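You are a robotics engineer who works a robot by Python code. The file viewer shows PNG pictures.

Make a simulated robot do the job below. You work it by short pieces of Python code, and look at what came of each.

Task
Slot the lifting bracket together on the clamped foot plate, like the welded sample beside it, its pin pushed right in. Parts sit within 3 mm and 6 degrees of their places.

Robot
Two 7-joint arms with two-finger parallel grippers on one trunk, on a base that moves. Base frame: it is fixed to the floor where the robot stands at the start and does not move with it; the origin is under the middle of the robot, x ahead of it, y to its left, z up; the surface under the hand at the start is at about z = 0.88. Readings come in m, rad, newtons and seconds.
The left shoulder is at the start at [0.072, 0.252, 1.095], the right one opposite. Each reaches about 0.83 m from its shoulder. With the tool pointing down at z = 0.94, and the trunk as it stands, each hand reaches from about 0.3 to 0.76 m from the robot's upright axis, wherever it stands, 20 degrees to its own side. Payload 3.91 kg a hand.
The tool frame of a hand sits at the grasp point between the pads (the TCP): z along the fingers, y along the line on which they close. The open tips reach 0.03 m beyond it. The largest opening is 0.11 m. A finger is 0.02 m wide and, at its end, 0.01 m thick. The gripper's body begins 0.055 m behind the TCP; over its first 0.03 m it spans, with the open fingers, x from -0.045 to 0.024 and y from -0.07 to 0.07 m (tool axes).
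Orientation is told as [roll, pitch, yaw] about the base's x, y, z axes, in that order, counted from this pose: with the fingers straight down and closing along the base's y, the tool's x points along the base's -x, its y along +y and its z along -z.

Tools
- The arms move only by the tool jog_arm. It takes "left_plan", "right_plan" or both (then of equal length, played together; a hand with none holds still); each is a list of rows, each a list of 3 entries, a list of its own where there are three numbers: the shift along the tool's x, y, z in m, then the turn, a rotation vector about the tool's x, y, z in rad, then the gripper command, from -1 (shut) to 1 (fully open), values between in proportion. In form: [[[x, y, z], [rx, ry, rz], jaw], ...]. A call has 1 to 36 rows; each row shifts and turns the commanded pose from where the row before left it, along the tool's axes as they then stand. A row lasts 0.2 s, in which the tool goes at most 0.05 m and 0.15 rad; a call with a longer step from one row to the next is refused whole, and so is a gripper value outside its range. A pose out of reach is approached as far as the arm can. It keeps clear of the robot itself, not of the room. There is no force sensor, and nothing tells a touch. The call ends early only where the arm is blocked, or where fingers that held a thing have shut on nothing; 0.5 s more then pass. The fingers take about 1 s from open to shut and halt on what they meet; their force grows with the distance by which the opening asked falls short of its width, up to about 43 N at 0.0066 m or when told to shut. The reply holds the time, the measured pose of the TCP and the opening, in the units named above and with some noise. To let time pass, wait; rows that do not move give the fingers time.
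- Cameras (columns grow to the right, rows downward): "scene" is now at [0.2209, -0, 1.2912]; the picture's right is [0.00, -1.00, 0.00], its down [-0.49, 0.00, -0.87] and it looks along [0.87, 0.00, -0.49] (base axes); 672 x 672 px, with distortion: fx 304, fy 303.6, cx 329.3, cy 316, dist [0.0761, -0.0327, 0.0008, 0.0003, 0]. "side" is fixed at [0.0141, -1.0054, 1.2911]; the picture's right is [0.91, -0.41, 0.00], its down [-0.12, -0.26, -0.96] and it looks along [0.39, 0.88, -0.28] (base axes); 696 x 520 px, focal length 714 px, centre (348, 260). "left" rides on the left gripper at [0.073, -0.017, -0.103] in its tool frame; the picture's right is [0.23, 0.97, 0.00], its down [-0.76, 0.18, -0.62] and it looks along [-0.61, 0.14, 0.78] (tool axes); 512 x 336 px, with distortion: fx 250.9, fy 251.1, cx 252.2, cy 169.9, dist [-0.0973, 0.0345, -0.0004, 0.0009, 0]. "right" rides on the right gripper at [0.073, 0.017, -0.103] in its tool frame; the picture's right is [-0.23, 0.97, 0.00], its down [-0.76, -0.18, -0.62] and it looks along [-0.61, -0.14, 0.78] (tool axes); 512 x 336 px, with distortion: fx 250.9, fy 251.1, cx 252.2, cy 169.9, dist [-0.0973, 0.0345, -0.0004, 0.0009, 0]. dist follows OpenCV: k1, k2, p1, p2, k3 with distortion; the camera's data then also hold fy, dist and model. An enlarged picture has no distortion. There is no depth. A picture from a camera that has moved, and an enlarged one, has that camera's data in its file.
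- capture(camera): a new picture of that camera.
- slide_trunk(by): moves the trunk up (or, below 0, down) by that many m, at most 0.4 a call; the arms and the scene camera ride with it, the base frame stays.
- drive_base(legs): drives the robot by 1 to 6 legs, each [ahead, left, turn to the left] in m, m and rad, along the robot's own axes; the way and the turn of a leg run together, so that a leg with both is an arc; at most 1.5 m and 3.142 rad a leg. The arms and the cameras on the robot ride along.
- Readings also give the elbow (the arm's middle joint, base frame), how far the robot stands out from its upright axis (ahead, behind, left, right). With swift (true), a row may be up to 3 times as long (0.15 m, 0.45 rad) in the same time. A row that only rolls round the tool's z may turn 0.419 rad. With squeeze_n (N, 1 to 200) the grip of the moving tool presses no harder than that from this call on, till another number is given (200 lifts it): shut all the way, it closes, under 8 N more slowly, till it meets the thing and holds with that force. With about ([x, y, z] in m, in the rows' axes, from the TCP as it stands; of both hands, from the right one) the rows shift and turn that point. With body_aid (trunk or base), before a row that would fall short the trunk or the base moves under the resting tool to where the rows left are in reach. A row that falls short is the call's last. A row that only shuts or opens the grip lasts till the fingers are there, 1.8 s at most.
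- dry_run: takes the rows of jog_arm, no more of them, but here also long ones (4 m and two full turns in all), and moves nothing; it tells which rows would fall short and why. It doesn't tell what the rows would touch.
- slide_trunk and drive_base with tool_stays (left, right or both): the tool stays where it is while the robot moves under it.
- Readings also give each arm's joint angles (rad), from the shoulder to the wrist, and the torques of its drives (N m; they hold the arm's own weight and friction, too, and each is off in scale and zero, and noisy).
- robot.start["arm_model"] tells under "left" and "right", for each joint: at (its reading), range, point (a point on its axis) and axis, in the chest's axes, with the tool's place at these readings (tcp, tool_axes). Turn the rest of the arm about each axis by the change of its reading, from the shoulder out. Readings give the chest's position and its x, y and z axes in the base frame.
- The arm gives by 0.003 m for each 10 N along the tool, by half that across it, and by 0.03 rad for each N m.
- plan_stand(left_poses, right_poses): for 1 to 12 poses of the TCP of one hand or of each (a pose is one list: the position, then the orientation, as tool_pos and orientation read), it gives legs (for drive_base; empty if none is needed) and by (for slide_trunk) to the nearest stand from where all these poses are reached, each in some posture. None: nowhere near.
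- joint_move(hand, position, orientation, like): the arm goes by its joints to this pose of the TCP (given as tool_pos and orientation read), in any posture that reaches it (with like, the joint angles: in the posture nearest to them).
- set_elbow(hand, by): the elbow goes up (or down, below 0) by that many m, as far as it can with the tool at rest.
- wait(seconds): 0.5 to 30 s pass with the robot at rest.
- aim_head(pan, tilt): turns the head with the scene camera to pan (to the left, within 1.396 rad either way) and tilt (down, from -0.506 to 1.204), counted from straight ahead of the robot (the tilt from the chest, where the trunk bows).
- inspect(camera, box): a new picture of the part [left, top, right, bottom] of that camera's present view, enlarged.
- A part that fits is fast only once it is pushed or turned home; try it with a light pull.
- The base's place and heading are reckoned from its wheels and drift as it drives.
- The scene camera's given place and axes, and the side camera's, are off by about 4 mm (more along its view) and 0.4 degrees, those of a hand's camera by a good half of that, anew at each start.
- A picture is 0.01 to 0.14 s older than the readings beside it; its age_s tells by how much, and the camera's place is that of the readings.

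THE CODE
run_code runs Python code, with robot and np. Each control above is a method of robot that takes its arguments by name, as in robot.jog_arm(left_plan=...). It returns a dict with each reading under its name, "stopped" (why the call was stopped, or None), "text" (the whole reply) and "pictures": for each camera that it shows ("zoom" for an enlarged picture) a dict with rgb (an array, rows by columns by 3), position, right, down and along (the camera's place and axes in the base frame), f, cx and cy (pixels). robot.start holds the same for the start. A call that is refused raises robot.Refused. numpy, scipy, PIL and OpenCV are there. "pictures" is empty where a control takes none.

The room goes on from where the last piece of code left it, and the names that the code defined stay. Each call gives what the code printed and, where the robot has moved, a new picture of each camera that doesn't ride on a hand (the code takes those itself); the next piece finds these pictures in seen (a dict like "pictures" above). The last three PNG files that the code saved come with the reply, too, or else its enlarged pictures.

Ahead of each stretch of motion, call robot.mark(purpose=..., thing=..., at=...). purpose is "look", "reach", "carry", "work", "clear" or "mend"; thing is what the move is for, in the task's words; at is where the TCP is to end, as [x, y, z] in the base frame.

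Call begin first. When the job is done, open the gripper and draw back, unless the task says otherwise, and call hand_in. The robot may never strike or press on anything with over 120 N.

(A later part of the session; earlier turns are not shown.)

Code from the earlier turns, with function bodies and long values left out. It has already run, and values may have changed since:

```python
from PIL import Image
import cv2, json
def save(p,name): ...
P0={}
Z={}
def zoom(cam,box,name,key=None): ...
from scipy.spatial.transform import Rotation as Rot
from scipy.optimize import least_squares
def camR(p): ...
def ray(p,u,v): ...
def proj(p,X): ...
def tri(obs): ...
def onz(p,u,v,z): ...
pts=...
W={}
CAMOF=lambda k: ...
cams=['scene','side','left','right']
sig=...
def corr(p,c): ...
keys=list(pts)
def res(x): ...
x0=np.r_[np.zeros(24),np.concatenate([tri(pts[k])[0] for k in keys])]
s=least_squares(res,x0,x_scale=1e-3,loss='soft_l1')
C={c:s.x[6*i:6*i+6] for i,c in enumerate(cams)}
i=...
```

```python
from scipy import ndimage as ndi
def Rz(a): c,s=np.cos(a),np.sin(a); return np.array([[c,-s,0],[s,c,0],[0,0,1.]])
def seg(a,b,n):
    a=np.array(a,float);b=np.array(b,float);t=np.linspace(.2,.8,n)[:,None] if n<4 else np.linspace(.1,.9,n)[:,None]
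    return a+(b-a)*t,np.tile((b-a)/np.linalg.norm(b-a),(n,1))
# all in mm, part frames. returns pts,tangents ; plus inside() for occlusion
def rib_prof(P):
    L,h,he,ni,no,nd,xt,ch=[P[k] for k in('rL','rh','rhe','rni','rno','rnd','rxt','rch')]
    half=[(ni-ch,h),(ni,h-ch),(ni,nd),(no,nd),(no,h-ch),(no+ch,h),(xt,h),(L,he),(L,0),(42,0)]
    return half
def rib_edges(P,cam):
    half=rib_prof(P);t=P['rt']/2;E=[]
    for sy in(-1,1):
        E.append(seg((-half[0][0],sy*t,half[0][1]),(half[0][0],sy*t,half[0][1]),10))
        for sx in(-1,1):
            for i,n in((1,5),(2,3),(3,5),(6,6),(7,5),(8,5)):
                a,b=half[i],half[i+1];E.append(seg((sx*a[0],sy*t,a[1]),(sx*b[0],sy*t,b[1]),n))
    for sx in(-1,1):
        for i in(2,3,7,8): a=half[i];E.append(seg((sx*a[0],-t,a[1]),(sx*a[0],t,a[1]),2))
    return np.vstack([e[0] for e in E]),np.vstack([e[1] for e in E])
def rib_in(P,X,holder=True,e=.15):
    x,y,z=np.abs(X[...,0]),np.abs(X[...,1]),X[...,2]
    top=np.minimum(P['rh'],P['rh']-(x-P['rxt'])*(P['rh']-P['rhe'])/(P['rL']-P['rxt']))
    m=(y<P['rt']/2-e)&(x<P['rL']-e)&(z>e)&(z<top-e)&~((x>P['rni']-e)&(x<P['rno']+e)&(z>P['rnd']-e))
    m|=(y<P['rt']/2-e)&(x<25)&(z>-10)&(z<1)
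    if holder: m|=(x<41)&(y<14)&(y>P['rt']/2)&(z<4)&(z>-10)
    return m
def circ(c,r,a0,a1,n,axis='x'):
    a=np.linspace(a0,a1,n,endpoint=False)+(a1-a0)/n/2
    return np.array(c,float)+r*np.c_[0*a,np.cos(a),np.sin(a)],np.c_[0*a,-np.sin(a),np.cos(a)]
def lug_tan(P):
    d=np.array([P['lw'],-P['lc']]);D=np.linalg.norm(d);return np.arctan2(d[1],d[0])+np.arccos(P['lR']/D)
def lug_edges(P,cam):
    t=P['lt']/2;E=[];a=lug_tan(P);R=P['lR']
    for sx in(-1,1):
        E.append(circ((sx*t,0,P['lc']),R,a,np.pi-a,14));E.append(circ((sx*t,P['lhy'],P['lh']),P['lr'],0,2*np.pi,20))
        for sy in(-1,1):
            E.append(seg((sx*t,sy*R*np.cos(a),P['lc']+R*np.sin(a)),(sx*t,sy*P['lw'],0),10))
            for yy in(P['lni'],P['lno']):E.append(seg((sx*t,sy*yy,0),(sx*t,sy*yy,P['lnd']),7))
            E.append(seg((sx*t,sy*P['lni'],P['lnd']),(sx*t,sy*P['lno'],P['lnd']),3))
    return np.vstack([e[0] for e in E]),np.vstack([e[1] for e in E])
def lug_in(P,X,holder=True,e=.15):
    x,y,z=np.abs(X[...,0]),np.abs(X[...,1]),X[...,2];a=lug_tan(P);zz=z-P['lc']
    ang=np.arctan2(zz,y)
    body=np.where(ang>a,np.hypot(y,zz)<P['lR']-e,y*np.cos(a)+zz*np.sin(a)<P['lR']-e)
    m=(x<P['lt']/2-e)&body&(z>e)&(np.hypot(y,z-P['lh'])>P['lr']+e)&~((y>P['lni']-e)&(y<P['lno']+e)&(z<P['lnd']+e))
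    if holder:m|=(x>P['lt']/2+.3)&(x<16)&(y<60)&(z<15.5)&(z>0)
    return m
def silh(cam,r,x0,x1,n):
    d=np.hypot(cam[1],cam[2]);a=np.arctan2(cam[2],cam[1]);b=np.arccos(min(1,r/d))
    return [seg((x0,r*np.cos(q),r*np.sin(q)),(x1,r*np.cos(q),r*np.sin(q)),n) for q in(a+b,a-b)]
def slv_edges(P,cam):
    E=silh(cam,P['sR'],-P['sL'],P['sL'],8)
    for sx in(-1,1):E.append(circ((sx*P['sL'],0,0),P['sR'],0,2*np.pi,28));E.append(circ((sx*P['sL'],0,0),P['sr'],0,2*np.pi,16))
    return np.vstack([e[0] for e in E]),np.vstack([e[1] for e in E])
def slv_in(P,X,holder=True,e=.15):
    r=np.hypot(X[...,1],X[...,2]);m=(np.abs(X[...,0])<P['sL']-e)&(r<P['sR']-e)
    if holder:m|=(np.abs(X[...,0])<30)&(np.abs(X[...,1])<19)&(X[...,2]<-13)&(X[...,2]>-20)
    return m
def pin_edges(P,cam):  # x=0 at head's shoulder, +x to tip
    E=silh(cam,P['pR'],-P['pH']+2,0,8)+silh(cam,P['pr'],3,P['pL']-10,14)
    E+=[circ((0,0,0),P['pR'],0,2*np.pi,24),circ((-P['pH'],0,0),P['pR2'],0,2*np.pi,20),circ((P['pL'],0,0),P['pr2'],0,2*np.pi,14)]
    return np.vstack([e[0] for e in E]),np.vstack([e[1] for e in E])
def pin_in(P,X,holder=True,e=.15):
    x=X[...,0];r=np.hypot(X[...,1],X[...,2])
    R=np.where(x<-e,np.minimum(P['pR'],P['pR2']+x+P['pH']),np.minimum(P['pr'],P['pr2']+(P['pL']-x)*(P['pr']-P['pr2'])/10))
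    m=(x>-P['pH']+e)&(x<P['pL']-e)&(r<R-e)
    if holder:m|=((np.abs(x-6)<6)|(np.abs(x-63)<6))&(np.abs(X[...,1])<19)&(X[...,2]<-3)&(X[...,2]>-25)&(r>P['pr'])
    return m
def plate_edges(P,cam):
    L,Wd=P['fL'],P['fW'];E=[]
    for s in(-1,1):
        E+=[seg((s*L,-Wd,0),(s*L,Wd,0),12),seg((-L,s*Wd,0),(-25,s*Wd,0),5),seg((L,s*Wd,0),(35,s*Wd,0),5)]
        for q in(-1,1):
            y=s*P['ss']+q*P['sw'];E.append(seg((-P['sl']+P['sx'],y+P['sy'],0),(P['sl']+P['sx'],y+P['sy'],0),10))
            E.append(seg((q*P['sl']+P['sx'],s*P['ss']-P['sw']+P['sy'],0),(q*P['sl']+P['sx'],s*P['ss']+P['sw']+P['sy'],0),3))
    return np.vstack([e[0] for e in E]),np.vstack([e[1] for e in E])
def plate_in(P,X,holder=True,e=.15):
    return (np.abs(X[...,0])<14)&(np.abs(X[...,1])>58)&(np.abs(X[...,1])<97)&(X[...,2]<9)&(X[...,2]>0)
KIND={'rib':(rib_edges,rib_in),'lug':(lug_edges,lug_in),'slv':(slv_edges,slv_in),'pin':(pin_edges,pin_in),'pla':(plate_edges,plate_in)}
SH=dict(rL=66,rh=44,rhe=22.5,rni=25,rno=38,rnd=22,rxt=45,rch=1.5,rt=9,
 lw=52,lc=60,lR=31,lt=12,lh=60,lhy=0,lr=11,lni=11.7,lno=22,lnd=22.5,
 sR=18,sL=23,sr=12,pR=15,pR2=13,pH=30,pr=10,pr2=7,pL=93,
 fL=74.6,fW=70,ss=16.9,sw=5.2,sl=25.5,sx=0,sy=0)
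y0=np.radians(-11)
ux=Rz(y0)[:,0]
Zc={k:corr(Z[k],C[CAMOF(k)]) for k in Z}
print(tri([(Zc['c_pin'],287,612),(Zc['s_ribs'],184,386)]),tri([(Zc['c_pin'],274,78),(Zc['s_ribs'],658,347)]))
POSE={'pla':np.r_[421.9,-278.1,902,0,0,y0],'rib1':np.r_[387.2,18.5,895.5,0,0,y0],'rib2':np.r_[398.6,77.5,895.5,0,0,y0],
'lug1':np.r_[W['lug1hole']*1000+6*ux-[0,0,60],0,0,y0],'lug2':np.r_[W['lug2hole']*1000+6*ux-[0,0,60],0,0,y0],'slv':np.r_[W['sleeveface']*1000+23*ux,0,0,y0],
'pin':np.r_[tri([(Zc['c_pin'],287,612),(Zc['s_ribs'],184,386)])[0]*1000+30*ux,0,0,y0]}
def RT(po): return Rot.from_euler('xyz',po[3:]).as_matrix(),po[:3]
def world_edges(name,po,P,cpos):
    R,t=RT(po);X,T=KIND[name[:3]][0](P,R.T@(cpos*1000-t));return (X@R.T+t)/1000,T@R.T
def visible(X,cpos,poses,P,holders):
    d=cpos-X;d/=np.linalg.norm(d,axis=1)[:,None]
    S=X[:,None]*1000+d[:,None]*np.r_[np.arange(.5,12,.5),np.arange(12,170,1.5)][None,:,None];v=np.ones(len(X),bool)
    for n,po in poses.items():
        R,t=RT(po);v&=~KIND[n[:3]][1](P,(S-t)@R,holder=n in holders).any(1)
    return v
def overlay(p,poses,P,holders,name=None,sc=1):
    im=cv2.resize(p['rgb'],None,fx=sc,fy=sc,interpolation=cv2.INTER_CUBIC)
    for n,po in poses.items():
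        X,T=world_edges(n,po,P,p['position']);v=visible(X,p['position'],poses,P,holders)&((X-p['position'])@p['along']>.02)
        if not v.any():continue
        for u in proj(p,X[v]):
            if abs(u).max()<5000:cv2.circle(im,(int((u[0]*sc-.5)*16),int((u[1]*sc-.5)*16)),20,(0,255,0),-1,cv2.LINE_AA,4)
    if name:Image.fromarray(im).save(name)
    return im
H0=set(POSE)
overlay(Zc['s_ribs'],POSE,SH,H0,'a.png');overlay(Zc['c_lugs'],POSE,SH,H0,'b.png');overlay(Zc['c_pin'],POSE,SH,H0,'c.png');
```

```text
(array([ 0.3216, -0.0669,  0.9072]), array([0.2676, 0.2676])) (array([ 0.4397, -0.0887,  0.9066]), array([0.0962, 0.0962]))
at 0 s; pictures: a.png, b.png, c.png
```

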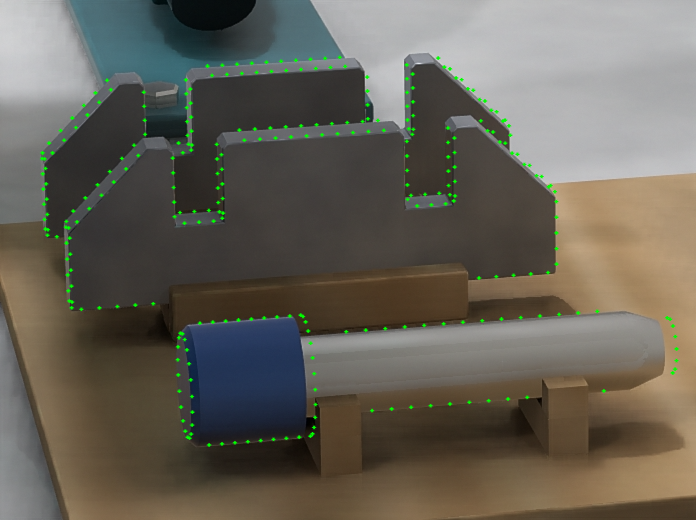

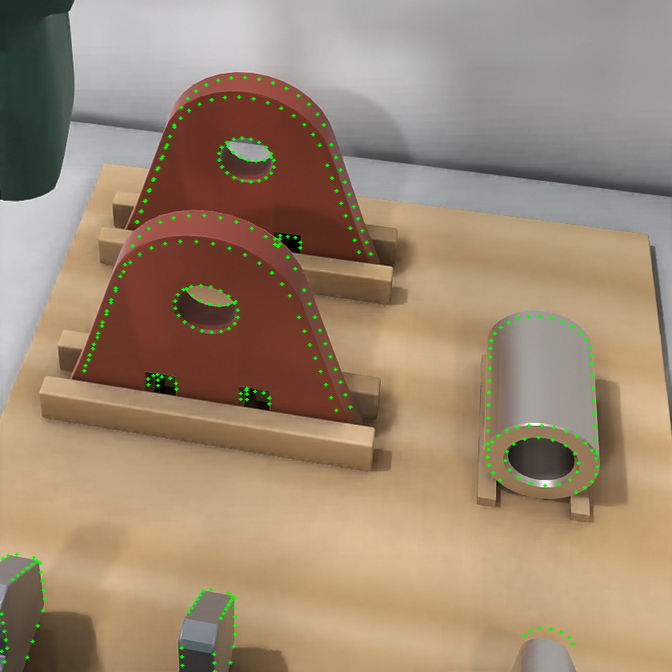

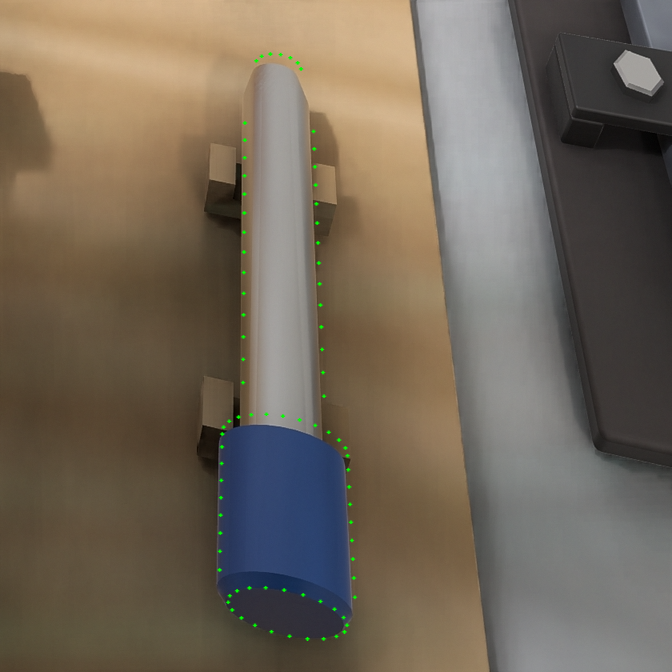

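```python
def detect(p,name,poses,P,holders,wmm,gmin=2.0):
    X,T=world_edges(name,poses[name],P,p['position'])
    dep=(X-p['position'])@p['along'];ok=dep>.02
    ok&=visible(X,p['position'],poses,P,holders)
    u=proj(p,X);t=proj(p,X+T*1e-4)-u;tl=np.linalg.norm(t,axis=1);t/=tl[:,None]+1e-12;n=np.c_[-t[:,1],t[:,0]]
    h,w=p['rgb'].shape[:2];ok&=(u[:,0]>6)&(u[:,0]<w-6)&(u[:,1]>6)&(u[:,1]<h-6)
    if '_f' not in p['_c']:
        p['_c']['_f']=cv2.GaussianBlur(p['rgb'].astype(np.float32),(0,0),.7)
        f=p['_c']['_f'];g=(f[...,1]>f[...,0]*1.17+2)&(f[...,1]>f[...,2]*1.03)
        p['_c']['_g']=cv2.dilate(cv2.morphologyEx(g.astype(np.uint8),cv2.MORPH_OPEN,np.ones((3,3))),np.ones((7,7)))>0
    f=p['_c']['_f'];out=[]
    vis=np.where(ok)[0]
    for i in vis:
        if name[:3]!='fin' and p['_c']['_g'][int(u[i,1]),int(u[i,0])]:continue
        mmpp=dep[i]/p['f']*1000;wp=max(2.0,wmm/mmpp)
        s=np.arange(-np.ceil(wp*4)-4,np.ceil(wp*4)+5)/4;a=np.arange(-2,3)
        Q=u[i]-.5+s[:,None,None]*n[i]+a[None,:,None]*t[i]
        pr=cv2.remap(f,Q[...,0].astype(np.float32),Q[...,1].astype(np.float32),cv2.INTER_CUBIC,borderMode=cv2.BORDER_REPLICATE).mean(1)
        g=np.linalg.norm(pr[4:]-pr[:-4],axis=1)/np.sqrt(3);s=s[2:-2];g=ndi.gaussian_filter1d(g,1.2)
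        pk=[j for j in range(1,len(g)-1) if g[j]>=g[j-1] and g[j]>g[j+1] and g[j]>gmin]
        if not pk:continue
        j=max(pk,key=lambda j:np.sqrt(g[j])*np.exp(-.5*(s[j]/(wp*.6))**2))
        dj=.5*(g[j-1]-g[j+1])/(g[j-1]-2*g[j]+g[j+1])
        out.append((i,*(u[i]+n[i]*(s[j]+dj*.25)),*n[i],mmpp))
    return np.array(out).reshape(-1,6)
for k in Z: Z[k].setdefault('_c',{})
def fit(pics,poses,P,C,holders,freeP=(),freeC=(),dof=None,ws=(2,1.2,.7,.5),names=None,verbose=True,prior=None):
    poses={k:v.copy() for k,v in poses.items()};P=dict(P);C={k:v.copy() for k,v in C.items()}
    names=names or list(poses);dof=dof or {}
    for k in pics: Z[k].setdefault('_c',{})
    idx=[(n,j) for n in names for j in dof.get(n,(0,1,2,5))]
    p00={k:v.copy() for k,v in poses.items()}
    def unpack(x):
        po={k:v.copy() for k,v in poses.items()};Q=dict(P);D=dict(C);i=0
        for n,j in idx: po[n][j]=x[i]/(1 if j<3 else 50);i+=1
        for k in freeP:Q[k]=x[i];i+=1
        for c in freeC:D[c]=x[i:i+6]/[1000,1000,1000,500,500,500];i+=6
        return po,Q,D
    for wmm in ws:
        obs=[(k,n,detect(corr(Z[k],C[CAMOF(k)]),n,poses,P,holders,wmm)) for k in pics for n in names]
        obs=[o for o in obs if len(o[2])>2]
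        def res(x,split=False):
            po,Q,D=unpack(x);zc={k:corr(Z[k],D[CAMOF(k)]) for k in pics};r=[];cache={}
            for k,n,o in obs:
                key=(n,CAMOF(k) if n[:3] in('pin','slv') else 0)
                if key not in cache:cache[key]=world_edges(n,po[n],Q,zc[k]['position'])[0]
                u=proj(zc[k],cache[key][o[:,0].astype(int)]);r.append(((u-o[:,1:3])*o[:,3:5]).sum(1)*o[:,5]/.2)
            if split:return r
            r=np.concatenate(r);r=np.sign(r)*np.sqrt(np.log1p(r*r))*.5
            ex=[D[c]/sig[c] for c in freeC]+[np.array([(po[n][j]-p00[n][j])/(10 if j<3 else .1) for n,j in idx])]
            if prior:ex.append(prior(po,Q))
            return np.concatenate([r]+ex+[np.array([(Q[k]-P[k])/3 for k in freeP])])
        x0=np.array([poses[n][j]*(1 if j<3 else 50) for n,j in idx]+[P[k] for k in freeP]+[v for c in freeC for v in C[c]*[1000,1000,1000,500,500,500]],float)
        s=least_squares(lambda d:res(x0+d),0*x0,max_nfev=8,method='lm' if 0 else 'trf')
        poses,P,C=unpack(x0+s.x)
    if verbose:
        rr=res(x0+s.x,True)
        print(' '.join(f'{k}/{n}:{len(r)},{np.sqrt((r**2).mean())*.2:.2f}' for (k,n,o),r in zip(obs,rr)))
        for n in names:print(n,np.round(poses[n][:3],2),np.round(np.degrees(poses[n][3:]),2))
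        if freeP:print({k:round(float(P[k]),2) for k in freeP})
        for c in freeC:print(c,C[c][:3]*1000,np.degrees(C[c][3:]))
    return poses,P,C
SH.update(lR=32.5,lw=54.5,pH=28,pL=92,sL=24);POSE['pin'][:3]-=2*ux;POSE['slv'][:3]+=ux
import time;t0=time.time()
pics0=['s_ribs','s_lugs','s_plate','c_ribs','c_lugs','c_plate','c_pin','l_ribs','l_lugs','l_plate','r_plate','r_ribs','r_board']
dof0={'rib1':(0,1,2,3,5),'rib2':(0,1,2,3,5),'lug1':(0,1,2,4,5),'lug2':(0,1,2,4,5)}
fp=[k for k in SH if k not in('rch','lh')]
POSE,SH,C=fit(pics0,POSE,SH,C,H0,freeP=fp,freeC=cams,dof=dof0,ws=(1.5,1.0))
print(time.time()-t0)
```

```text
s_ribs/rib1:119,0.17 s_ribs/rib2:96,0.20 s_ribs/pin:81,0.07 s_lugs/lug1:84,0.18 s_lugs/lug2:82,0.13 s_lugs/slv:58,0.23 s_lugs/pin:8,0.11 s_plate/pla:93,0.27 s_plate/slv:28,0.21 s_plate/pin:21,0.26 c_ribs/rib1:116,0.16 c_ribs/rib2:116,0.15 c_lugs/rib1:24,0.17 c_lugs/rib2:18,0.14 c_lugs/lug1:111,0.17 c_lugs/lug2:99,0.23 c_lugs/slv:69,0.20 c_lugs/pin:7,0.04 c_plate/pla:96,0.10 c_pin/pin:83,0.04 l_ribs/rib1:117,0.23 l_ribs/rib2:115,0.37 l_ribs/slv:29,0.37 l_ribs/pin:56,0.11 l_lugs/rib1:18,0.35 l_lugs/rib2:43,0.33 l_lugs/lug1:113,0.27 l_lugs/lug2:111,0.23 l_lugs/slv:29,0.35 l_plate/pla:46,0.07 l_plate/slv:24,0.30 l_plate/pin:58,0.10 r_plate/pla:96,0.29 r_ribs/rib1:81,0.20 r_ribs/rib2:43,0.17 r_ribs/pin:54,0.11 r_board/pla:64,0.36 r_board/rib1:80,0.24 r_board/rib2:42,0.34 r_board/lug1:74,0.53 r_board/slv:11,0.23 r_board/pin:54,0.30
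pla [ 421.52 -278.56  902.42] [  0.     0.   -10.93]
rib1 [387.    18.14 895.12] [  0.14   0.   -10.86]
rib2 [398.28  77.04 895.19] [ -0.     0.   -10.84]
lug1 [538.24   9.43 885.47] [  0.     0.04 -11.07]
lug2 [612.13  -4.7  885.44] [  0.    -0.04 -11.02]
slv [ 526.15 -106.47  905.58] [  0.     0.   -10.95]
pin [349.22 -72.42 906.61] [  0.     0.   -10.86]
{'rL': 65.9, 'rh': 43.63, 'rhe': 21.85, 'rni': 24.5, 'rno': 37.72, 'rnd': 21.68, 'rxt': 44.28, 'rt': 9.74, 'lw': 54.59, 'lc': 59.82, 'lR': 33.87, 'lt': 11.78, 'lhy': 0.12, 'lr': 11.18, 'lni': 11.71, 'lno': 22.39, 'lnd': 23.95, 'sR': 18.65, 'sL': 24.21, 'sr': 12.34, 'pR': 15.14, 'pR2': 12.93, 'pH': 28.01, 'pr': 9.95, 'pr2': 6.91, 'pL': 92.15, 'fL': 74.8, 'fW': 69.89, 'ss': 16.96, 'sw': 5.29, 'sl': 25.42, 'sx': 0.21, 'sy': -0.15}
scene [ 1.2832 -0.8991  3.6364] [0.1548 0.4596 0.1562]
side [0.8057 2.2963 1.2869] [-0.1578 -0.1114 -0.0554]
left [-0.0425  1.2865 -2.7602] [ 0.1224 -0.058  -0.0762]
right [ 0.3436 -1.4506  0.0853] [-0.1101 -0.0302 -0.1293]
9.084140062332153
at 0 s; pictures: none, as the robot has not moved
```

```python
POSE,SH,C=fit(pics0,POSE,SH,C,H0,freeP=fp,freeC=cams,dof=dof0,ws=(.7,.6))
zc=lambda k:corr(Z[k],C[CAMOF(k)])
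overlay(zc('c_lugs'),POSE,SH,H0,'a.png');overlay(zc('r_plate'),POSE,SH,H0,'b.png',2);
zoom('right',[15,25,135,110],'c.png','r_sample2')
```

```text
s_ribs/rib1:120,0.16 s_ribs/rib2:95,0.15 s_ribs/pin:81,0.07 s_lugs/lug1:83,0.13 s_lugs/lug2:84,0.11 s_lugs/slv:55,0.16 s_lugs/pin:8,0.11 s_plate/pla:93,0.28 s_plate/slv:25,0.19 s_plate/pin:21,0.26 c_ribs/rib1:116,0.15 c_ribs/rib2:116,0.14 c_lugs/rib1:24,0.11 c_lugs/rib2:18,0.14 c_lugs/lug1:115,0.18 c_lugs/lug2:98,0.14 c_lugs/slv:69,0.20 c_lugs/pin:7,0.04 c_plate/pla:96,0.10 c_pin/pin:83,0.04 l_ribs/rib1:117,0.23 l_ribs/rib2:113,0.32 l_ribs/slv:29,0.33 l_ribs/pin:56,0.11 l_lugs/rib1:18,0.36 l_lugs/rib2:43,0.33 l_lugs/lug1:114,0.27 l_lugs/lug2:115,0.20 l_lugs/slv:30,0.28 l_plate/pla:46,0.07 l_plate/slv:24,0.25 l_plate/pin:58,0.10 r_plate/pla:96,0.29 r_ribs/rib1:80,0.18 r_ribs/rib2:43,0.17 r_ribs/pin:54,0.11 r_board/pla:64,0.36 r_board/rib1:80,0.24 r_board/rib2:41,0.34 r_board/lug1:73,0.44 r_board/slv:11,0.17 r_board/pin:54,0.30
pla [ 421.5  -278.59  902.42] [  0.     0.   -10.93]
rib1 [386.99  18.11 895.11] [  0.15   0.   -10.86]
rib2 [398.28  77.01 895.18] [ -0.     0.   -10.84]
lug1 [538.23   9.41 885.44] [  0.     0.05 -11.09]
lug2 [612.12  -4.73 885.41] [  0.    -0.03 -11.05]
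slv [ 526.05 -106.52  905.64] [  0.     0.   -10.94]
pin [349.21 -72.45 906.6 ] [  0.     0.   -10.86]
{'rL': 65.91, 'rh': 43.63, 'rhe': 21.85, 'rni': 24.49, 'rno': 37.7, 'rnd': 21.69, 'rxt': 44.27, 'rt': 9.74, 'lw': 54.6, 'lc': 59.84, 'lR': 33.87, 'lt': 11.8, 'lhy': 0.09, 'lr': 11.21, 'lni': 11.69, 'lno': 22.38, 'lnd': 23.98, 'sR': 18.8, 'sL': 24.16, 'sr': 12.33, 'pR': 15.14, 'pR2': 12.93, 'pH': 28.01, 'pr': 9.95, 'pr2': 6.91, 'pL': 92.16, 'fL': 74.8, 'fW': 69.9, 'ss': 16.96, 'sw': 5.29, 'sl': 25.41, 'sx': 0.22, 'sy': -0.15}
scene [ 1.2751 -0.8519  3.6121] [0.1598 0.4634 0.1527]
side [0.831  2.3491 1.3681] [-0.1565 -0.1118 -0.0483]
left [-0.0682  1.2956 -2.7802] [ 0.1249 -0.057  -0.0758]
right [ 0.296  -1.4906  0.0584] [-0.1161 -0.0299 -0.1273]
r_sample2 (333, 512, 3) {'position': [0.2728, -0.2431, 1.2632], 'right': [0.2276, 0.9737, 0.0005], 'down': [0.7604, -0.1781, 0.6246], 'along': [0.6083, -0.1417, -0.7809], 'f': 887.3, 'cx': 920.3, 'cy': 549.9, 'age_s': 0.025}
at 0 s; pictures: a.png, b.png, c.png
```

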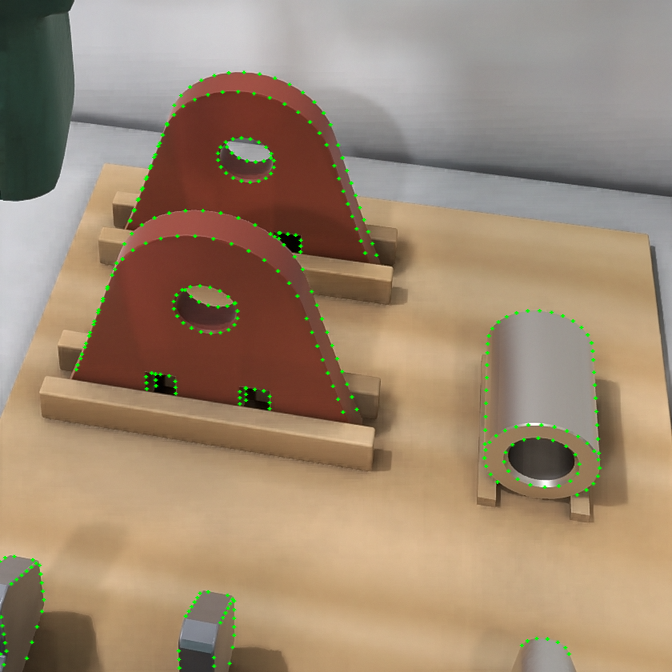

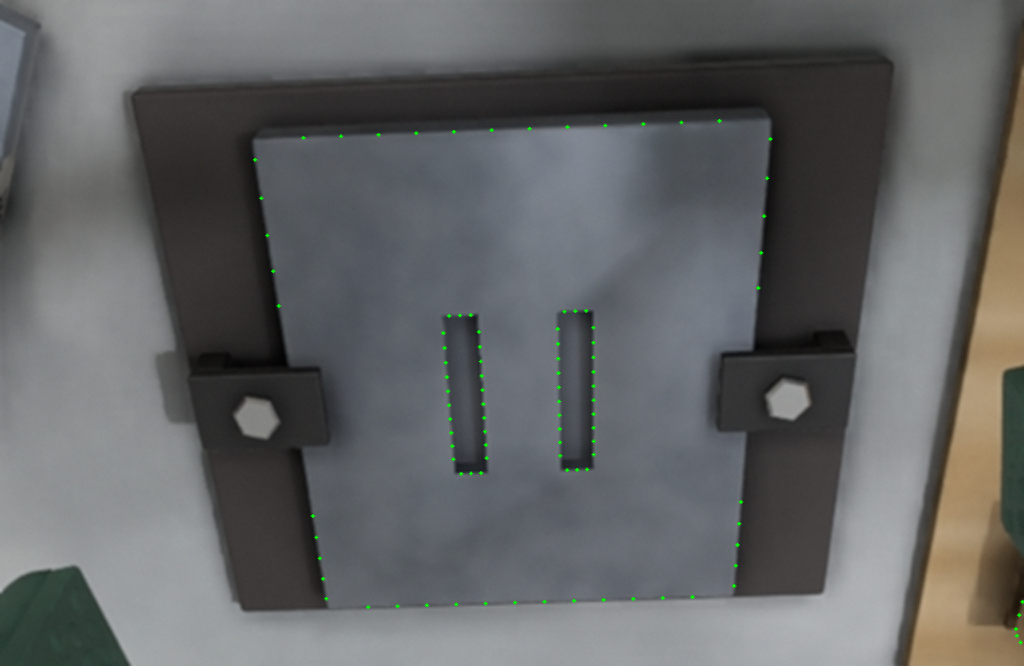

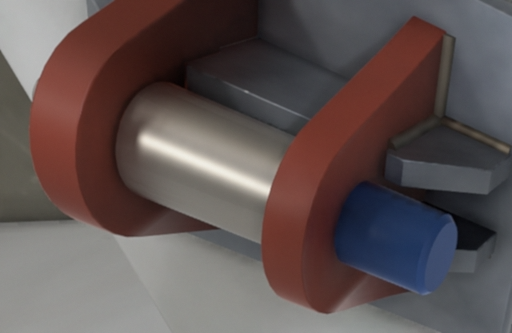

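```python
from scipy.interpolate import BSpline
R0=np.diag([-1.,1,-1])
def Rof(o): return Rot.from_euler('xyz',o).as_matrix()@R0
def rpy(R): return Rot.from_matrix(R@R0.T).as_euler('xyz')
jawc=lambda w: float(np.clip(w/0.055-1,-1,1))
CMD={h:dict(p=np.array(robot.start[h+'_tool_pos']),R=Rof([0,0,0]),w=0.11) for h in('left','right')}
def curve(P,rad):
    P=[np.array(p,float) for p in P];out=[P[0]]
    for a,b,c in zip(P,P[1:],P[2:]):
        la,lc=np.linalg.norm(a-b),np.linalg.norm(c-b)
        s=b+(a-b)/la*min(rad,la*.5);e=b+(c-b)/lc*min(rad*1.6,lc*.5)
        for t in np.linspace(0,1,20):out.append((1-t)**2*s+2*t*(1-t)*b+t*t*e)
    out.append(P[-1]);return np.array(out)
def plan(h,way,R=None,w=None,n=None,v=0.04,rad=0.03,rspan=(0,1),wspan=(0,1),start=None):
    c=start or CMD[h];Q=curve([c['p']]+list(way),rad);L=np.r_[0,np.cumsum(np.linalg.norm(np.diff(Q,axis=0),axis=1))]
    R=c['R'] if R is None else R;w=c['w'] if w is None else w
    rv=Rot.from_matrix(c['R'].T@R).as_rotvec()
    if n is None:n=int(max(2,np.ceil(L[-1]/v*1.34),np.ceil(np.linalg.norm(rv)/(rspan[1]-rspan[0])/.14*1.34)))
    tt=np.linspace(0,1,401);vel=np.minimum(1,np.minimum(tt,1-tt)/.25);S=np.cumsum(vel);S/=S[-1]
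    rows=[];p,Rp=c['p'],c['R']
    for i in range(1,n+1):
        s=np.interp(i/n,tt,S);q=np.array([np.interp(s*L[-1],L,Q[:,k]) for k in range(3)])
        a=np.clip((s-rspan[0])/(rspan[1]-rspan[0]),0,1);b=np.clip((s-wspan[0])/(wspan[1]-wspan[0]),0,1)
        Rn=c['R']@Rot.from_rotvec(rv*a).as_matrix()
        rows.append([(Rp.T@(q-p)).tolist(),Rot.from_matrix(Rp.T@Rn).as_rotvec().tolist(),jawc(c['w']+(w-c['w'])*b)]);p,Rp=q,Rn
    return rows,dict(p=p,R=Rp,w=w)
LOG=[]
def show(r,h='right'):
    global LAST;LAST=r;LOG.append((dict(CMD[h]),{k:v for k,v in r.items() if k!='pictures'}))
    p=np.array(r[h+'_tool_pos']);print('t',r['t'],'stopped',r['stopped'],'pos',p,'err mm',(p-CMD[h]['p'])*1000,'ori',r[h+'_orientation'],'cmd',rpy(CMD[h]['R']),'w',r[h+'_gripper_width']);print('  q',r[h+'_joint angles'],'tau',r[h+'_joint torques'],'elbow',r[h+'_elbow'],'chest',r['chest position'])
def go(way,h='right',extra={},**k):
    rows,e=plan(h,way,**k);r=robot.jog_arm(**{h+'_plan':rows},**extra);CMD[h]=e;show(r,h);return r
def grip(w,h='right',**k):
    r=robot.jog_arm(**{h+'_plan':[[[0,0,0],[0,0,0],jawc(w)]]},**k);CMD[h]['w']=w;show(r,h);return r
def at(name,loc,poses=None):
    R,t=RT((poses or POSE)[name]);return (R@np.array(loc,float)+t)/1000
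YAW=np.radians(-10.9);RA=Rof([0,0,YAW]);RB=Rof([0,0,YAW+np.pi/2]);UP=np.array([0,0,1.]);U=Rz(YAW)[:,0];V=Rz(YAW)[:,1]
g1=at('rib1',(0,0,49))
rr,re=plan('right',[g1+.10*UP,g1+.045*UP],R=RA,w=.034,n=15,rspan=(0,.85),wspan=(0,.8))
lr,le=plan('left',[[.34,.36,1.21]],n=9);lr+=[[[0,0,0],[0,0,0],1]]*6
print(robot.dry_run(left_plan=lr,right_plan=rr)['text'])
c=CMD['right'];rows=[]
for p,R in[(g1,RA),(at('pla',(0,17,49)),RA),(at('lug1',(0,0,96)),RB),(at('lug2',(0,0,96)),RB),(at('pla',(31,0,160)),RB),(at('pla',(-31,0,96)),RB),(at('slv',(0,0,22)),RA),(at('pin',(-14,0,22)),RA),(at('pla',(-150,0,82)),RA)]:
    q,c=plan('right',[p],R=R,n=1,start=c);rows+=q
print(robot.dry_run(right_plan=rows,left_plan=[[[0,.28,0],[0,0,0],1]]+[[[0,0,0],[0,0,0],1]]*8)['text'])
for z in(-2,0,2):print(z,proj(zc('s_lugs'),[at('lug2',(-6,-54.6,z)),at('lug2',(6,-54.6,z))]))
```

```text
left hand would fall short: row 7, 8, 9 (row 7: joint 1, 6 at its end (1 is at the shoulder); short by 0.038 m and 0.0 rad; another posture of the arm reaches the last pose; with body_aid the robot looks for a place from which the rows are in reach)
right hand would fall short: row 8, 9, 10, 11, 12 (row 8: joint 2 at its end (1 is at the shoulder); short by 0.025 m and 0.017 rad; the last pose is in reach with the trunk moved by 0.05 m; with body_aid the robot looks for a place from which the rows are in reach)
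left hand would fall short: row 1, 2, 3, 4, 5, 6, 7, 8, 9 (row 1: joint 1, 6 at its end (1 is at the shoulder); short by 0.07 m and 0.0 rad; another posture of the arm reaches the last pose; with body_aid the robot looks for a place from which the rows are in reach)
right hand would fall short: row 1, 2, 3, 4, 5, 7, 8, 9 (row 1: joint 2 at its end (1 is at the shoulder); short by 0.155 m and 0.087 rad; the last pose is in reach with the trunk moved by -0.1 m; with body_aid the robot looks for a place from which the rows are in reach)
-2 [[467.7962 389.8066]
 [505.6678 386.6907]]
0 [[468.027  383.5273]
 [505.9164 380.4236]]
2 [[468.258  377.2418]
 [506.1652 374.1505]]
at 0 s; pictures: scene, side
```

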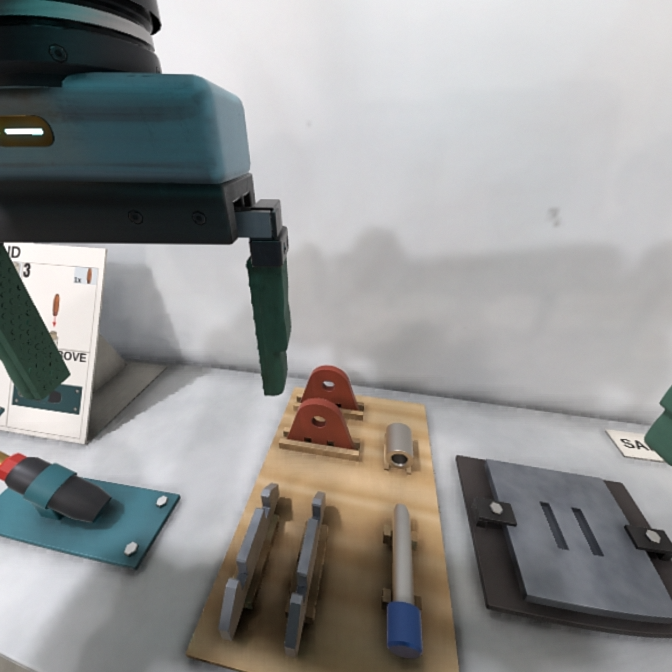

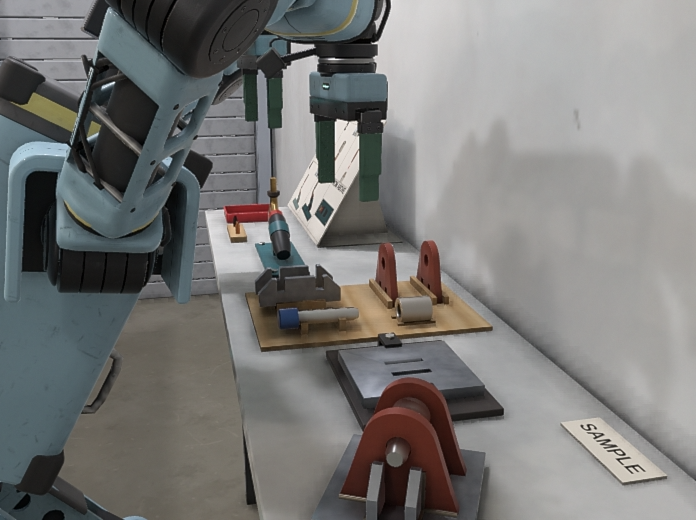

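```python
AM=robot.start['arm_model']
CH=(np.array(robot.start['chest position']),np.array(robot.start['chest axes']).T)
def fk(h,q,ch=None,full=False):
    m=AM[h];cp,cR=ch or CH;R=np.eye(3);t=np.zeros(3);ps=[];ax=[]
    for i in range(7):
        a=np.array(m['axis'][i]);a=a/np.linalg.norm(a);p=np.array(m['point'][i]);ps.append(cp+cR@(R@p+t));ax.append(cR@R@a)
        Ri=cv2.Rodrigues(a*(q[i]-m['at'][i]))[0];t=t+R@(p-Ri@p);R=R@Ri
    P=cp+cR@(R@np.array(m['tcp'])+t);Rt=cR@R@np.array(m['tool_axes']).T
    return (P,Rt,np.array(ps),np.array(ax)) if full else (P,Rt)
print(fk('right',robot.start['right_joint angles']))
def ik(h,p,R,q,ch=None,it=60):
    q=np.array(q,float);lim=np.array(AM[h]['range'])
    for _ in range(it):
        P,Rt,ps,ax=fk(h,q,ch,True);e=np.r_[p-P,.3*Rot.from_matrix(R@Rt.T).as_rotvec()]
        if np.linalg.norm(e)<2e-5:return q
        J=np.vstack([np.cross(ax,P-ps).T,.3*ax.T]);d=J.T@np.linalg.solve(J@J.T+1e-5*np.eye(6),e);q=np.clip(q+d*min(1,.5/np.abs(d).max()),lim[:,0],lim[:,1])
    return None
def margin(h,q):
    lim=np.array(AM[h]['range']);return min((q-lim[:,0]).min(),(lim[:,1]-q).min())
rng=np.random.default_rng(0)
KEY={'rib1':(g1,RA),'rib2':(at('rib2',(0,0,49)),RA),'rib2up':(at('rib2',(0,0,130)),RA),'pl':(at('pla',(0,0,49)),RA),'plup':(at('pla',(0,0,150)),RA),'lug2':(at('lug2',(0,0,96)),RB),'lug2b':(at('lug2',(0,0,96)),Rof([0,0,YAW-np.pi/2])),'pllug':(at('pla',(-31,0,160)),RB),'pin':(at('pin',(-14,0,22)),RA),'prepin':(at('pla',(-150,0,82)),RA)}
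for k,(p,R) in KEY.items():
    lim=np.array(AM['right']['range']);S=[ik('right',p,R,rng.uniform(lim[:,0],lim[:,1]),it=30) for _ in range(150)];S=[q for q in S if q is not None]
    S.sort(key=lambda q:-margin('right',q));print(k,len(S));seen_=set()
    for q in S:
        key=(q[5]>0,q[2]>0,q[4]>0)
        if key not in seen_:seen_.add(key);print('   ',np.round(q,2),round(margin('right',q),2),np.round(fk('right',q,full=True)[2][3],2))
```

```text
(array([ 0.345 , -0.2602,  1.1601]), array([[-1.    , -0.    ,  0.0018],
       [-0.0001,  1.    , -0.0018],
       [-0.0018, -0.0018, -1.    ]]))
rib1 22
    [ 2.43  0.18 -1.77  1.92  1.84 -1.34  1.86] 0.53 [ 0.39 -0.28  1.2 ]
    [ 2.21  0.2  -1.56  1.92 -1.45  1.56 -1.24] 0.44 [ 0.4  -0.29  1.13]
rib2 22
    [ 2.25  0.03 -1.6   1.71  1.72 -1.53  1.87] 0.43 [ 0.4  -0.23  1.14]
    [ 2.41  0.01 -1.75  1.71 -1.28  1.36 -1.31] 0.41 [ 0.39 -0.23  1.19]
rib2up 32
    [ 2.49  0.03 -1.61  1.65  1.96 -1.52  1.79] 0.43 [ 0.38 -0.23  1.22]
    [ 2.51  0.02 -1.63  1.65 -1.16  1.49 -1.36] 0.43 [ 0.38 -0.23  1.23]
pl 30
    [-0.27  2.19  0.79  2.16  1.87 -1.26  1.19] 0.35 [ 0.24 -0.51  1.23]
    [ 2.48  1.07 -1.86  2.16  1.75 -1.51  1.25] 0.35 [ 0.25 -0.53  1.15]
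    [-0.38  2.14  0.94  2.16 -1.31  1.34 -1.93] 0.35 [ 0.24 -0.52  1.2 ]
    [ 2.46  1.08 -1.84  2.16 -1.4   1.52 -1.89] 0.35 [ 0.25 -0.53  1.15]
plup 22
    [-0.27  2.15  1.12  2.06 -1.12  1.58 -1.98] 0.42 [ 0.23 -0.52  1.23]
    [-0.16  2.18  0.98  2.06  2.06 -1.51  1.13] 0.39 [ 0.22 -0.51  1.25]
    [ 2.62  1.04 -1.72  2.06  1.95 -1.71  1.22] 0.29 [ 0.24 -0.52  1.19]
    [ 2.1   0.99 -1.09  2.06 -1.32  1.99 -1.82] 0.01 [ 0.28 -0.52  1.11]
lug2 21
    [ 2.28  0.02 -1.66  0.93  1.77 -1.61 -0.48] 0.39 [ 0.4  -0.23  1.15]
    [ 2.4  -0.01 -1.92  0.93 -1.11  1.49  2.62] 0.38 [ 0.39 -0.22  1.18]
lug2b 26
    [ 2.34  0.01 -1.79  0.92 -1.25  1.55 -0.49] 0.41 [ 0.4  -0.23  1.17]
    [ 2.44 -0.03 -2.02  0.92  2.12 -1.44  2.6 ] 0.37 [ 0.39 -0.22  1.19]
pllug 25
    [-0.31  2.09  1.24  2.15  2.04 -1.65 -0.32] 0.36 [ 0.22 -0.53  1.22]
    [ 0.19  2.33  0.6   2.15 -0.89  1.31  2.61] 0.24 [ 0.17 -0.48  1.31]
    [ 2.75  1.06 -1.8   2.15  2.02 -1.69 -0.3 ] 0.21 [ 0.22 -0.53  1.2 ]
    [ 2.97  1.02 -2.06  2.15 -1.06  1.58  2.79] 0.0 [ 0.21 -0.52  1.24]
pin 27
    [ 1.99  0.45 -1.38  2.28  1.59 -1.74  2.02] 0.23 [ 0.38 -0.37  1.07]
    [ 2.35  0.45 -1.73  2.28 -1.42  1.39 -1.15] 0.23 [ 0.37 -0.37  1.17]
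prepin 0
at 0 s; pictures: none, as the robot has not moved
```

```python
def seqs():
    A=[(at('rib1',(0,0,130)),RA),(g1,RA),(at('rib1',(0,0,130)),RA),(at('pla',(0,17,120)),RA),(at('pla',(0,17,49)),RA),(at('pla',(0,17,120)),RA),(at('rib2',(0,0,130)),RA),(at('rib2',(0,0,49)),RA),(at('rib2',(0,0,140)),RA),(at('pla',(0,-17,130)),RA),(at('pla',(0,-17,49)),RA),(at('pla',(0,-17,130)),RA),(at('lug1',(0,0,160)),RB),(at('lug1',(0,0,96)),RB),(at('lug1',(0,0,190)),RB),(at('pla',(31,0,170)),RB),(at('pla',(31,0,96)),RB),(at('pla',(31,0,160)),RB),(at('lug2',(0,0,170)),RB),(at('lug2',(0,0,96)),RB),(at('lug2',(0,0,190)),RB),(at('pla',(-31,0,170)),RB)]
    B=[(at('pla',(-31,0,170)),RB),(at('pla',(-31,0,96)),RB),(at('pla',(-31,0,160)),RB),(at('slv',(0,0,120)),RA),(at('slv',(0,0,22)),RA),(at('slv',(0,0,160)),RA),(at('pla',(0,0,160)),RA),(at('pla',(0,0,80)),RA),(at('pla',(0,0,160)),RA),(at('pin',(-14,0,120)),RA),(at('pin',(-14,0,22)),RA),(at('pin',(-14,0,80)),RA),(at('pla',(-160,0,81)),RA),(at('pla',(-50,0,81)),RA),(at('pla',(-70,0,200)),RA)]
    return A,B
for st in[(-.05,.18,0),(-.05,.22,0),(-.04,.15,0),(-.03,.22,-.19),(-.06,.25,0)]:
    out=[]
    for S in seqs():
        c=CMD['right'];rows=[];Rb=Rz(st[2])
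        for p,R in S:
            q,c=plan('right',[Rb.T@(p-[st[0],st[1],0])],R=Rb.T@R,n=1,w=.04,start=c);rows+=q
        out.append(robot.dry_run(right_plan=rows)['text'])
    print(st,out)
A,B=seqs()
print(robot.plan_stand(right_poses=[list(map(float,np.r_[p,rpy(R)])) for p,R in[A[1],A[4],A[7],A[19],A[20],B[10],B[12]]])['text'])
```

```text
(-0.05, 0.18, 0) ['right hand would fall short: row 7, 8, 9, 13, 14, 15, 19, 20, 21, 22 (row 7: joint 2 at its end (1 is at the shoulder); short by 0.017 m and 0.0 rad; another posture of the arm reaches the last pose; with body_aid the robot looks for a place from which the rows are in reach)', 'every row is in reach']
(-0.05, 0.22, 0) ['right hand would fall short: row 13, 15, 19, 20, 21, 22 (row 13: joint 2 at its end (1 is at the shoulder); short by 0.005 m and 0.017 rad; another posture of the arm reaches the last pose; with body_aid the robot looks for a place from which the rows are in reach)', 'every row is in reach']
(-0.04, 0.15, 0) ['right hand would fall short: row 7, 8, 9, 13, 14, 15, 16, 19, 20, 21, 22 (row 7: joint 2 at its end (1 is at the shoulder); short by 0.044 m and 0.0 rad; another posture of the arm reaches the last pose; with body_aid the robot looks for a place from which the rows are in reach)', 'every row is in reach']
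(-0.03, 0.22, -0.19) ['right hand would fall short: row 7, 8, 9, 10, 13, 14, 15, 16, 19, 20, 21, 22 (row 7: joint 2 at its end (1 is at the shoulder); short by 0.068 m and 0.0 rad; another posture of the arm reaches the last pose; with body_aid the robot looks for a place from which the rows are in reach)', 'right hand would fall short: row 4, 5, 6 (row 4: joint 2 at its end (1 is at the shoulder); short by 0.015 m and 0.087 rad; another posture of the arm reaches the last pose; with body_aid the robot looks for a place from which the rows are in reach)']
(-0.06, 0.25, 0) ['right hand would fall short: row 19, 20, 21, 22 (row 19: joint 2 at its end (1 is at the shoulder); short by 0.067 m and 0.0 rad; another posture of the arm reaches the last pose; with body_aid the robot looks for a place from which the rows are in reach)', 'every row is in reach']
legs: [[0.075, 0.3, 0.0]]
by: 0.1
at 0 s; pictures: scene, side
```

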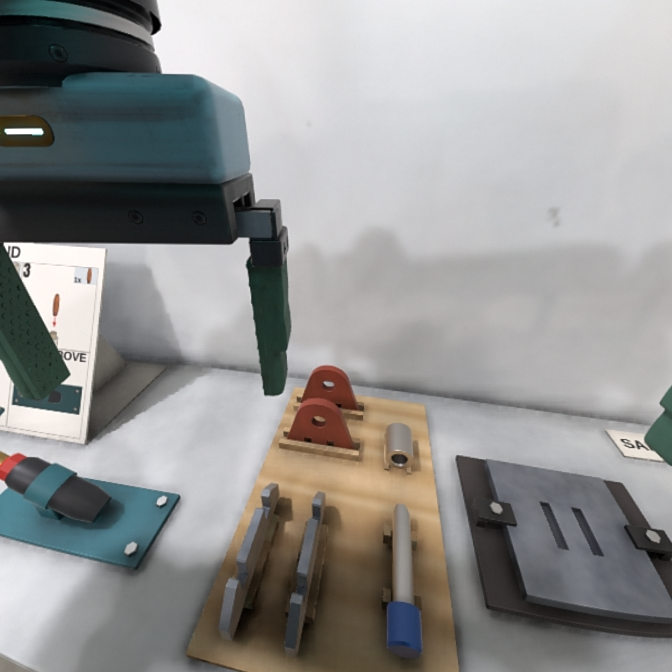

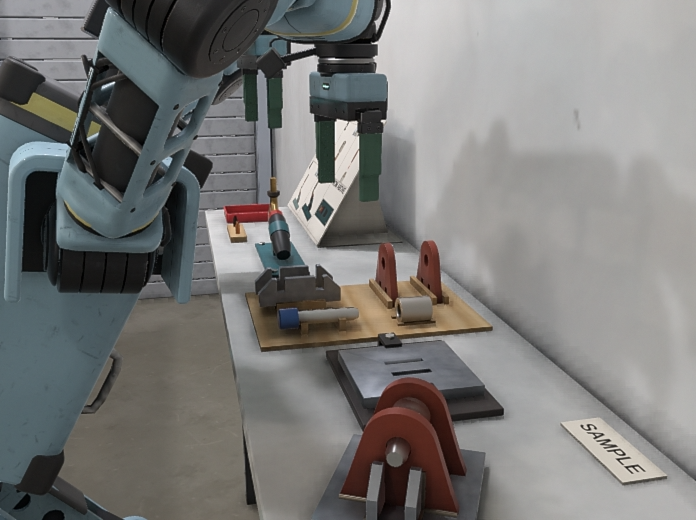

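```python
def teststand(st):
    out=[]
    for S in seqs():
        c=CMD['right'];rows=[];Rb=Rz(st[2])
        for p,R in S:
            q,c=plan('right',[Rb.T@(p-[st[0],st[1],0])],R=Rb.T@R,n=1,w=.04,start=c);rows+=q
        out.append(robot.dry_run(right_plan=rows)['text'][:150])
    print(st,out)
for st in[(-.02,.28,0),(-.02,.32,0),(0,.28,0),(-.05,.24,.1),(-.05,.27,.1),(-.07,.21,.2),(-.07,.18,.2),(-.09,.16,.3)]:teststand(st)
```

```text
(-0.02, 0.28, 0) ['right hand would fall short: row 19, 21 (row 19: joint 2 at its end (1 is at the shoulder); short by 0.005 m and 0.0 rad; another posture of the arm r', 'every row is in reach']
(-0.02, 0.32, 0) ['every row is in reach', 'every row is in reach']
(0, 0.28, 0) ['every row is in reach', 'every row is in reach']
(-0.05, 0.24, 0.1) ['right hand would fall short: row 21 (row 21: joint 2 at its end (1 is at the shoulder); short by 0.005 m and 0.0 rad; another posture of the arm reach', 'every row is in reach']
(-0.05, 0.27, 0.1) ['every row is in reach', 'every row is in reach']
(-0.07, 0.21, 0.2) ['every row is in reach', 'every row is in reach']
(-0.07, 0.18, 0.2) ['every row is in reach', 'every row is in reach']
(-0.09, 0.16, 0.3) ['right hand would fall short: row 22 (row 22: joint 6 at its end (1 is at the shoulder); short by 0.045 m and 0.0 rad; another posture of the arm reach', 'every row is in reach']
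at 0 s; pictures: scene, side
```

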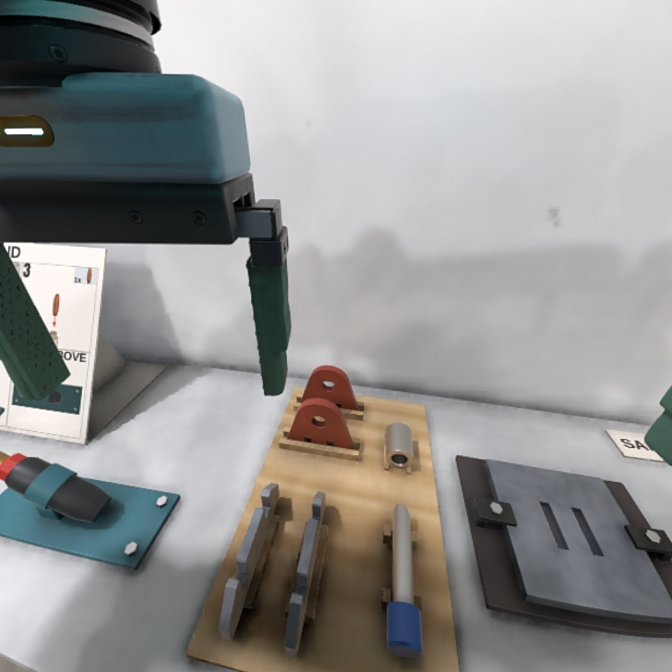

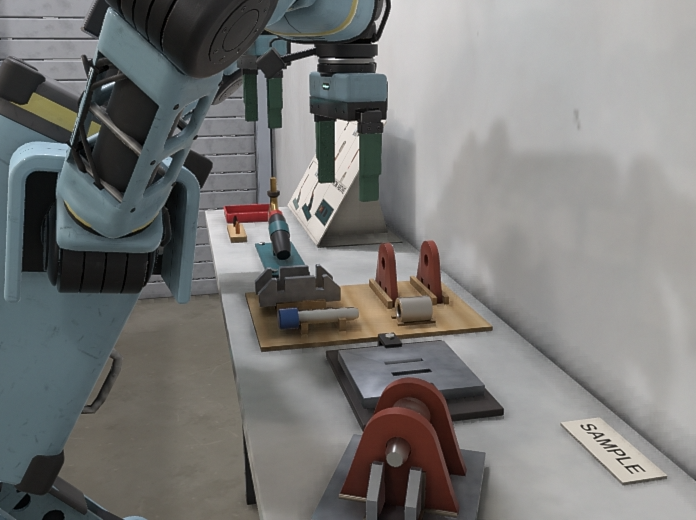

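```python
zoom('side',[290,350,520,520],'a.png','s_sample')
head,e=tri([(zc('r_sample2'),441,258),(zc('r_sample2'),441,258),(zc('s_sample'),375,170)]);
tip=onz(zc('s_sample'),317,337,0.9495);head=onz(zc('r_sample2'),441,258,0.9495);print(tip,head,np.linalg.norm(tip-head))
def assembly(pl,sfx=''):
    R,t=RT(pl);f=lambda l:np.r_[R@np.array(l,float)+t,pl[3:]]
    return {'pla'+sfx:pl.copy(),'rib1'+sfx:f((0,17,0)),'rib2'+sfx:f((0,-17,0)),'lug1'+sfx:f((31.1,0,-1.5)),'lug2'+sfx:f((-31.1,0,-1.5)),'slv'+sfx:f((0,0,58.5)),'pin'+sfx:f((-37.1,0,58.5))}
d=(tip-head);d/=np.linalg.norm(d);cs=(tip+head)/2+d*.005
SM=assembly(np.r_[cs*1000-[0,0,58.5],0,0,np.arctan2(d[1],d[0])]);print(SM['pla'])
overlay(zc('s_sample'),SM,SH,set(),'a.png');overlay(zc('r_sample'),SM,SH,set(),'b.png',2);
```

```text
s_sample (520, 696, 3) {'position': [0.0141, -1.0054, 1.2911], 'right': [0.9125, -0.4091, 0.0], 'down': [-0.115, -0.2564, -0.9597], 'along': [0.3927, 0.8757, -0.281], 'f': 2161.7, 'cx': 175.5, 'cy': -266.8, 'age_s': 0.038}
[ 0.2721 -0.5277  0.9495] [ 0.3472 -0.4365  0.9495] 0.11808483744639214
[ 306.4983 -485.9782  891.        0.        0.       -2.2597]
at 0 s; pictures: a.png, b.png
```

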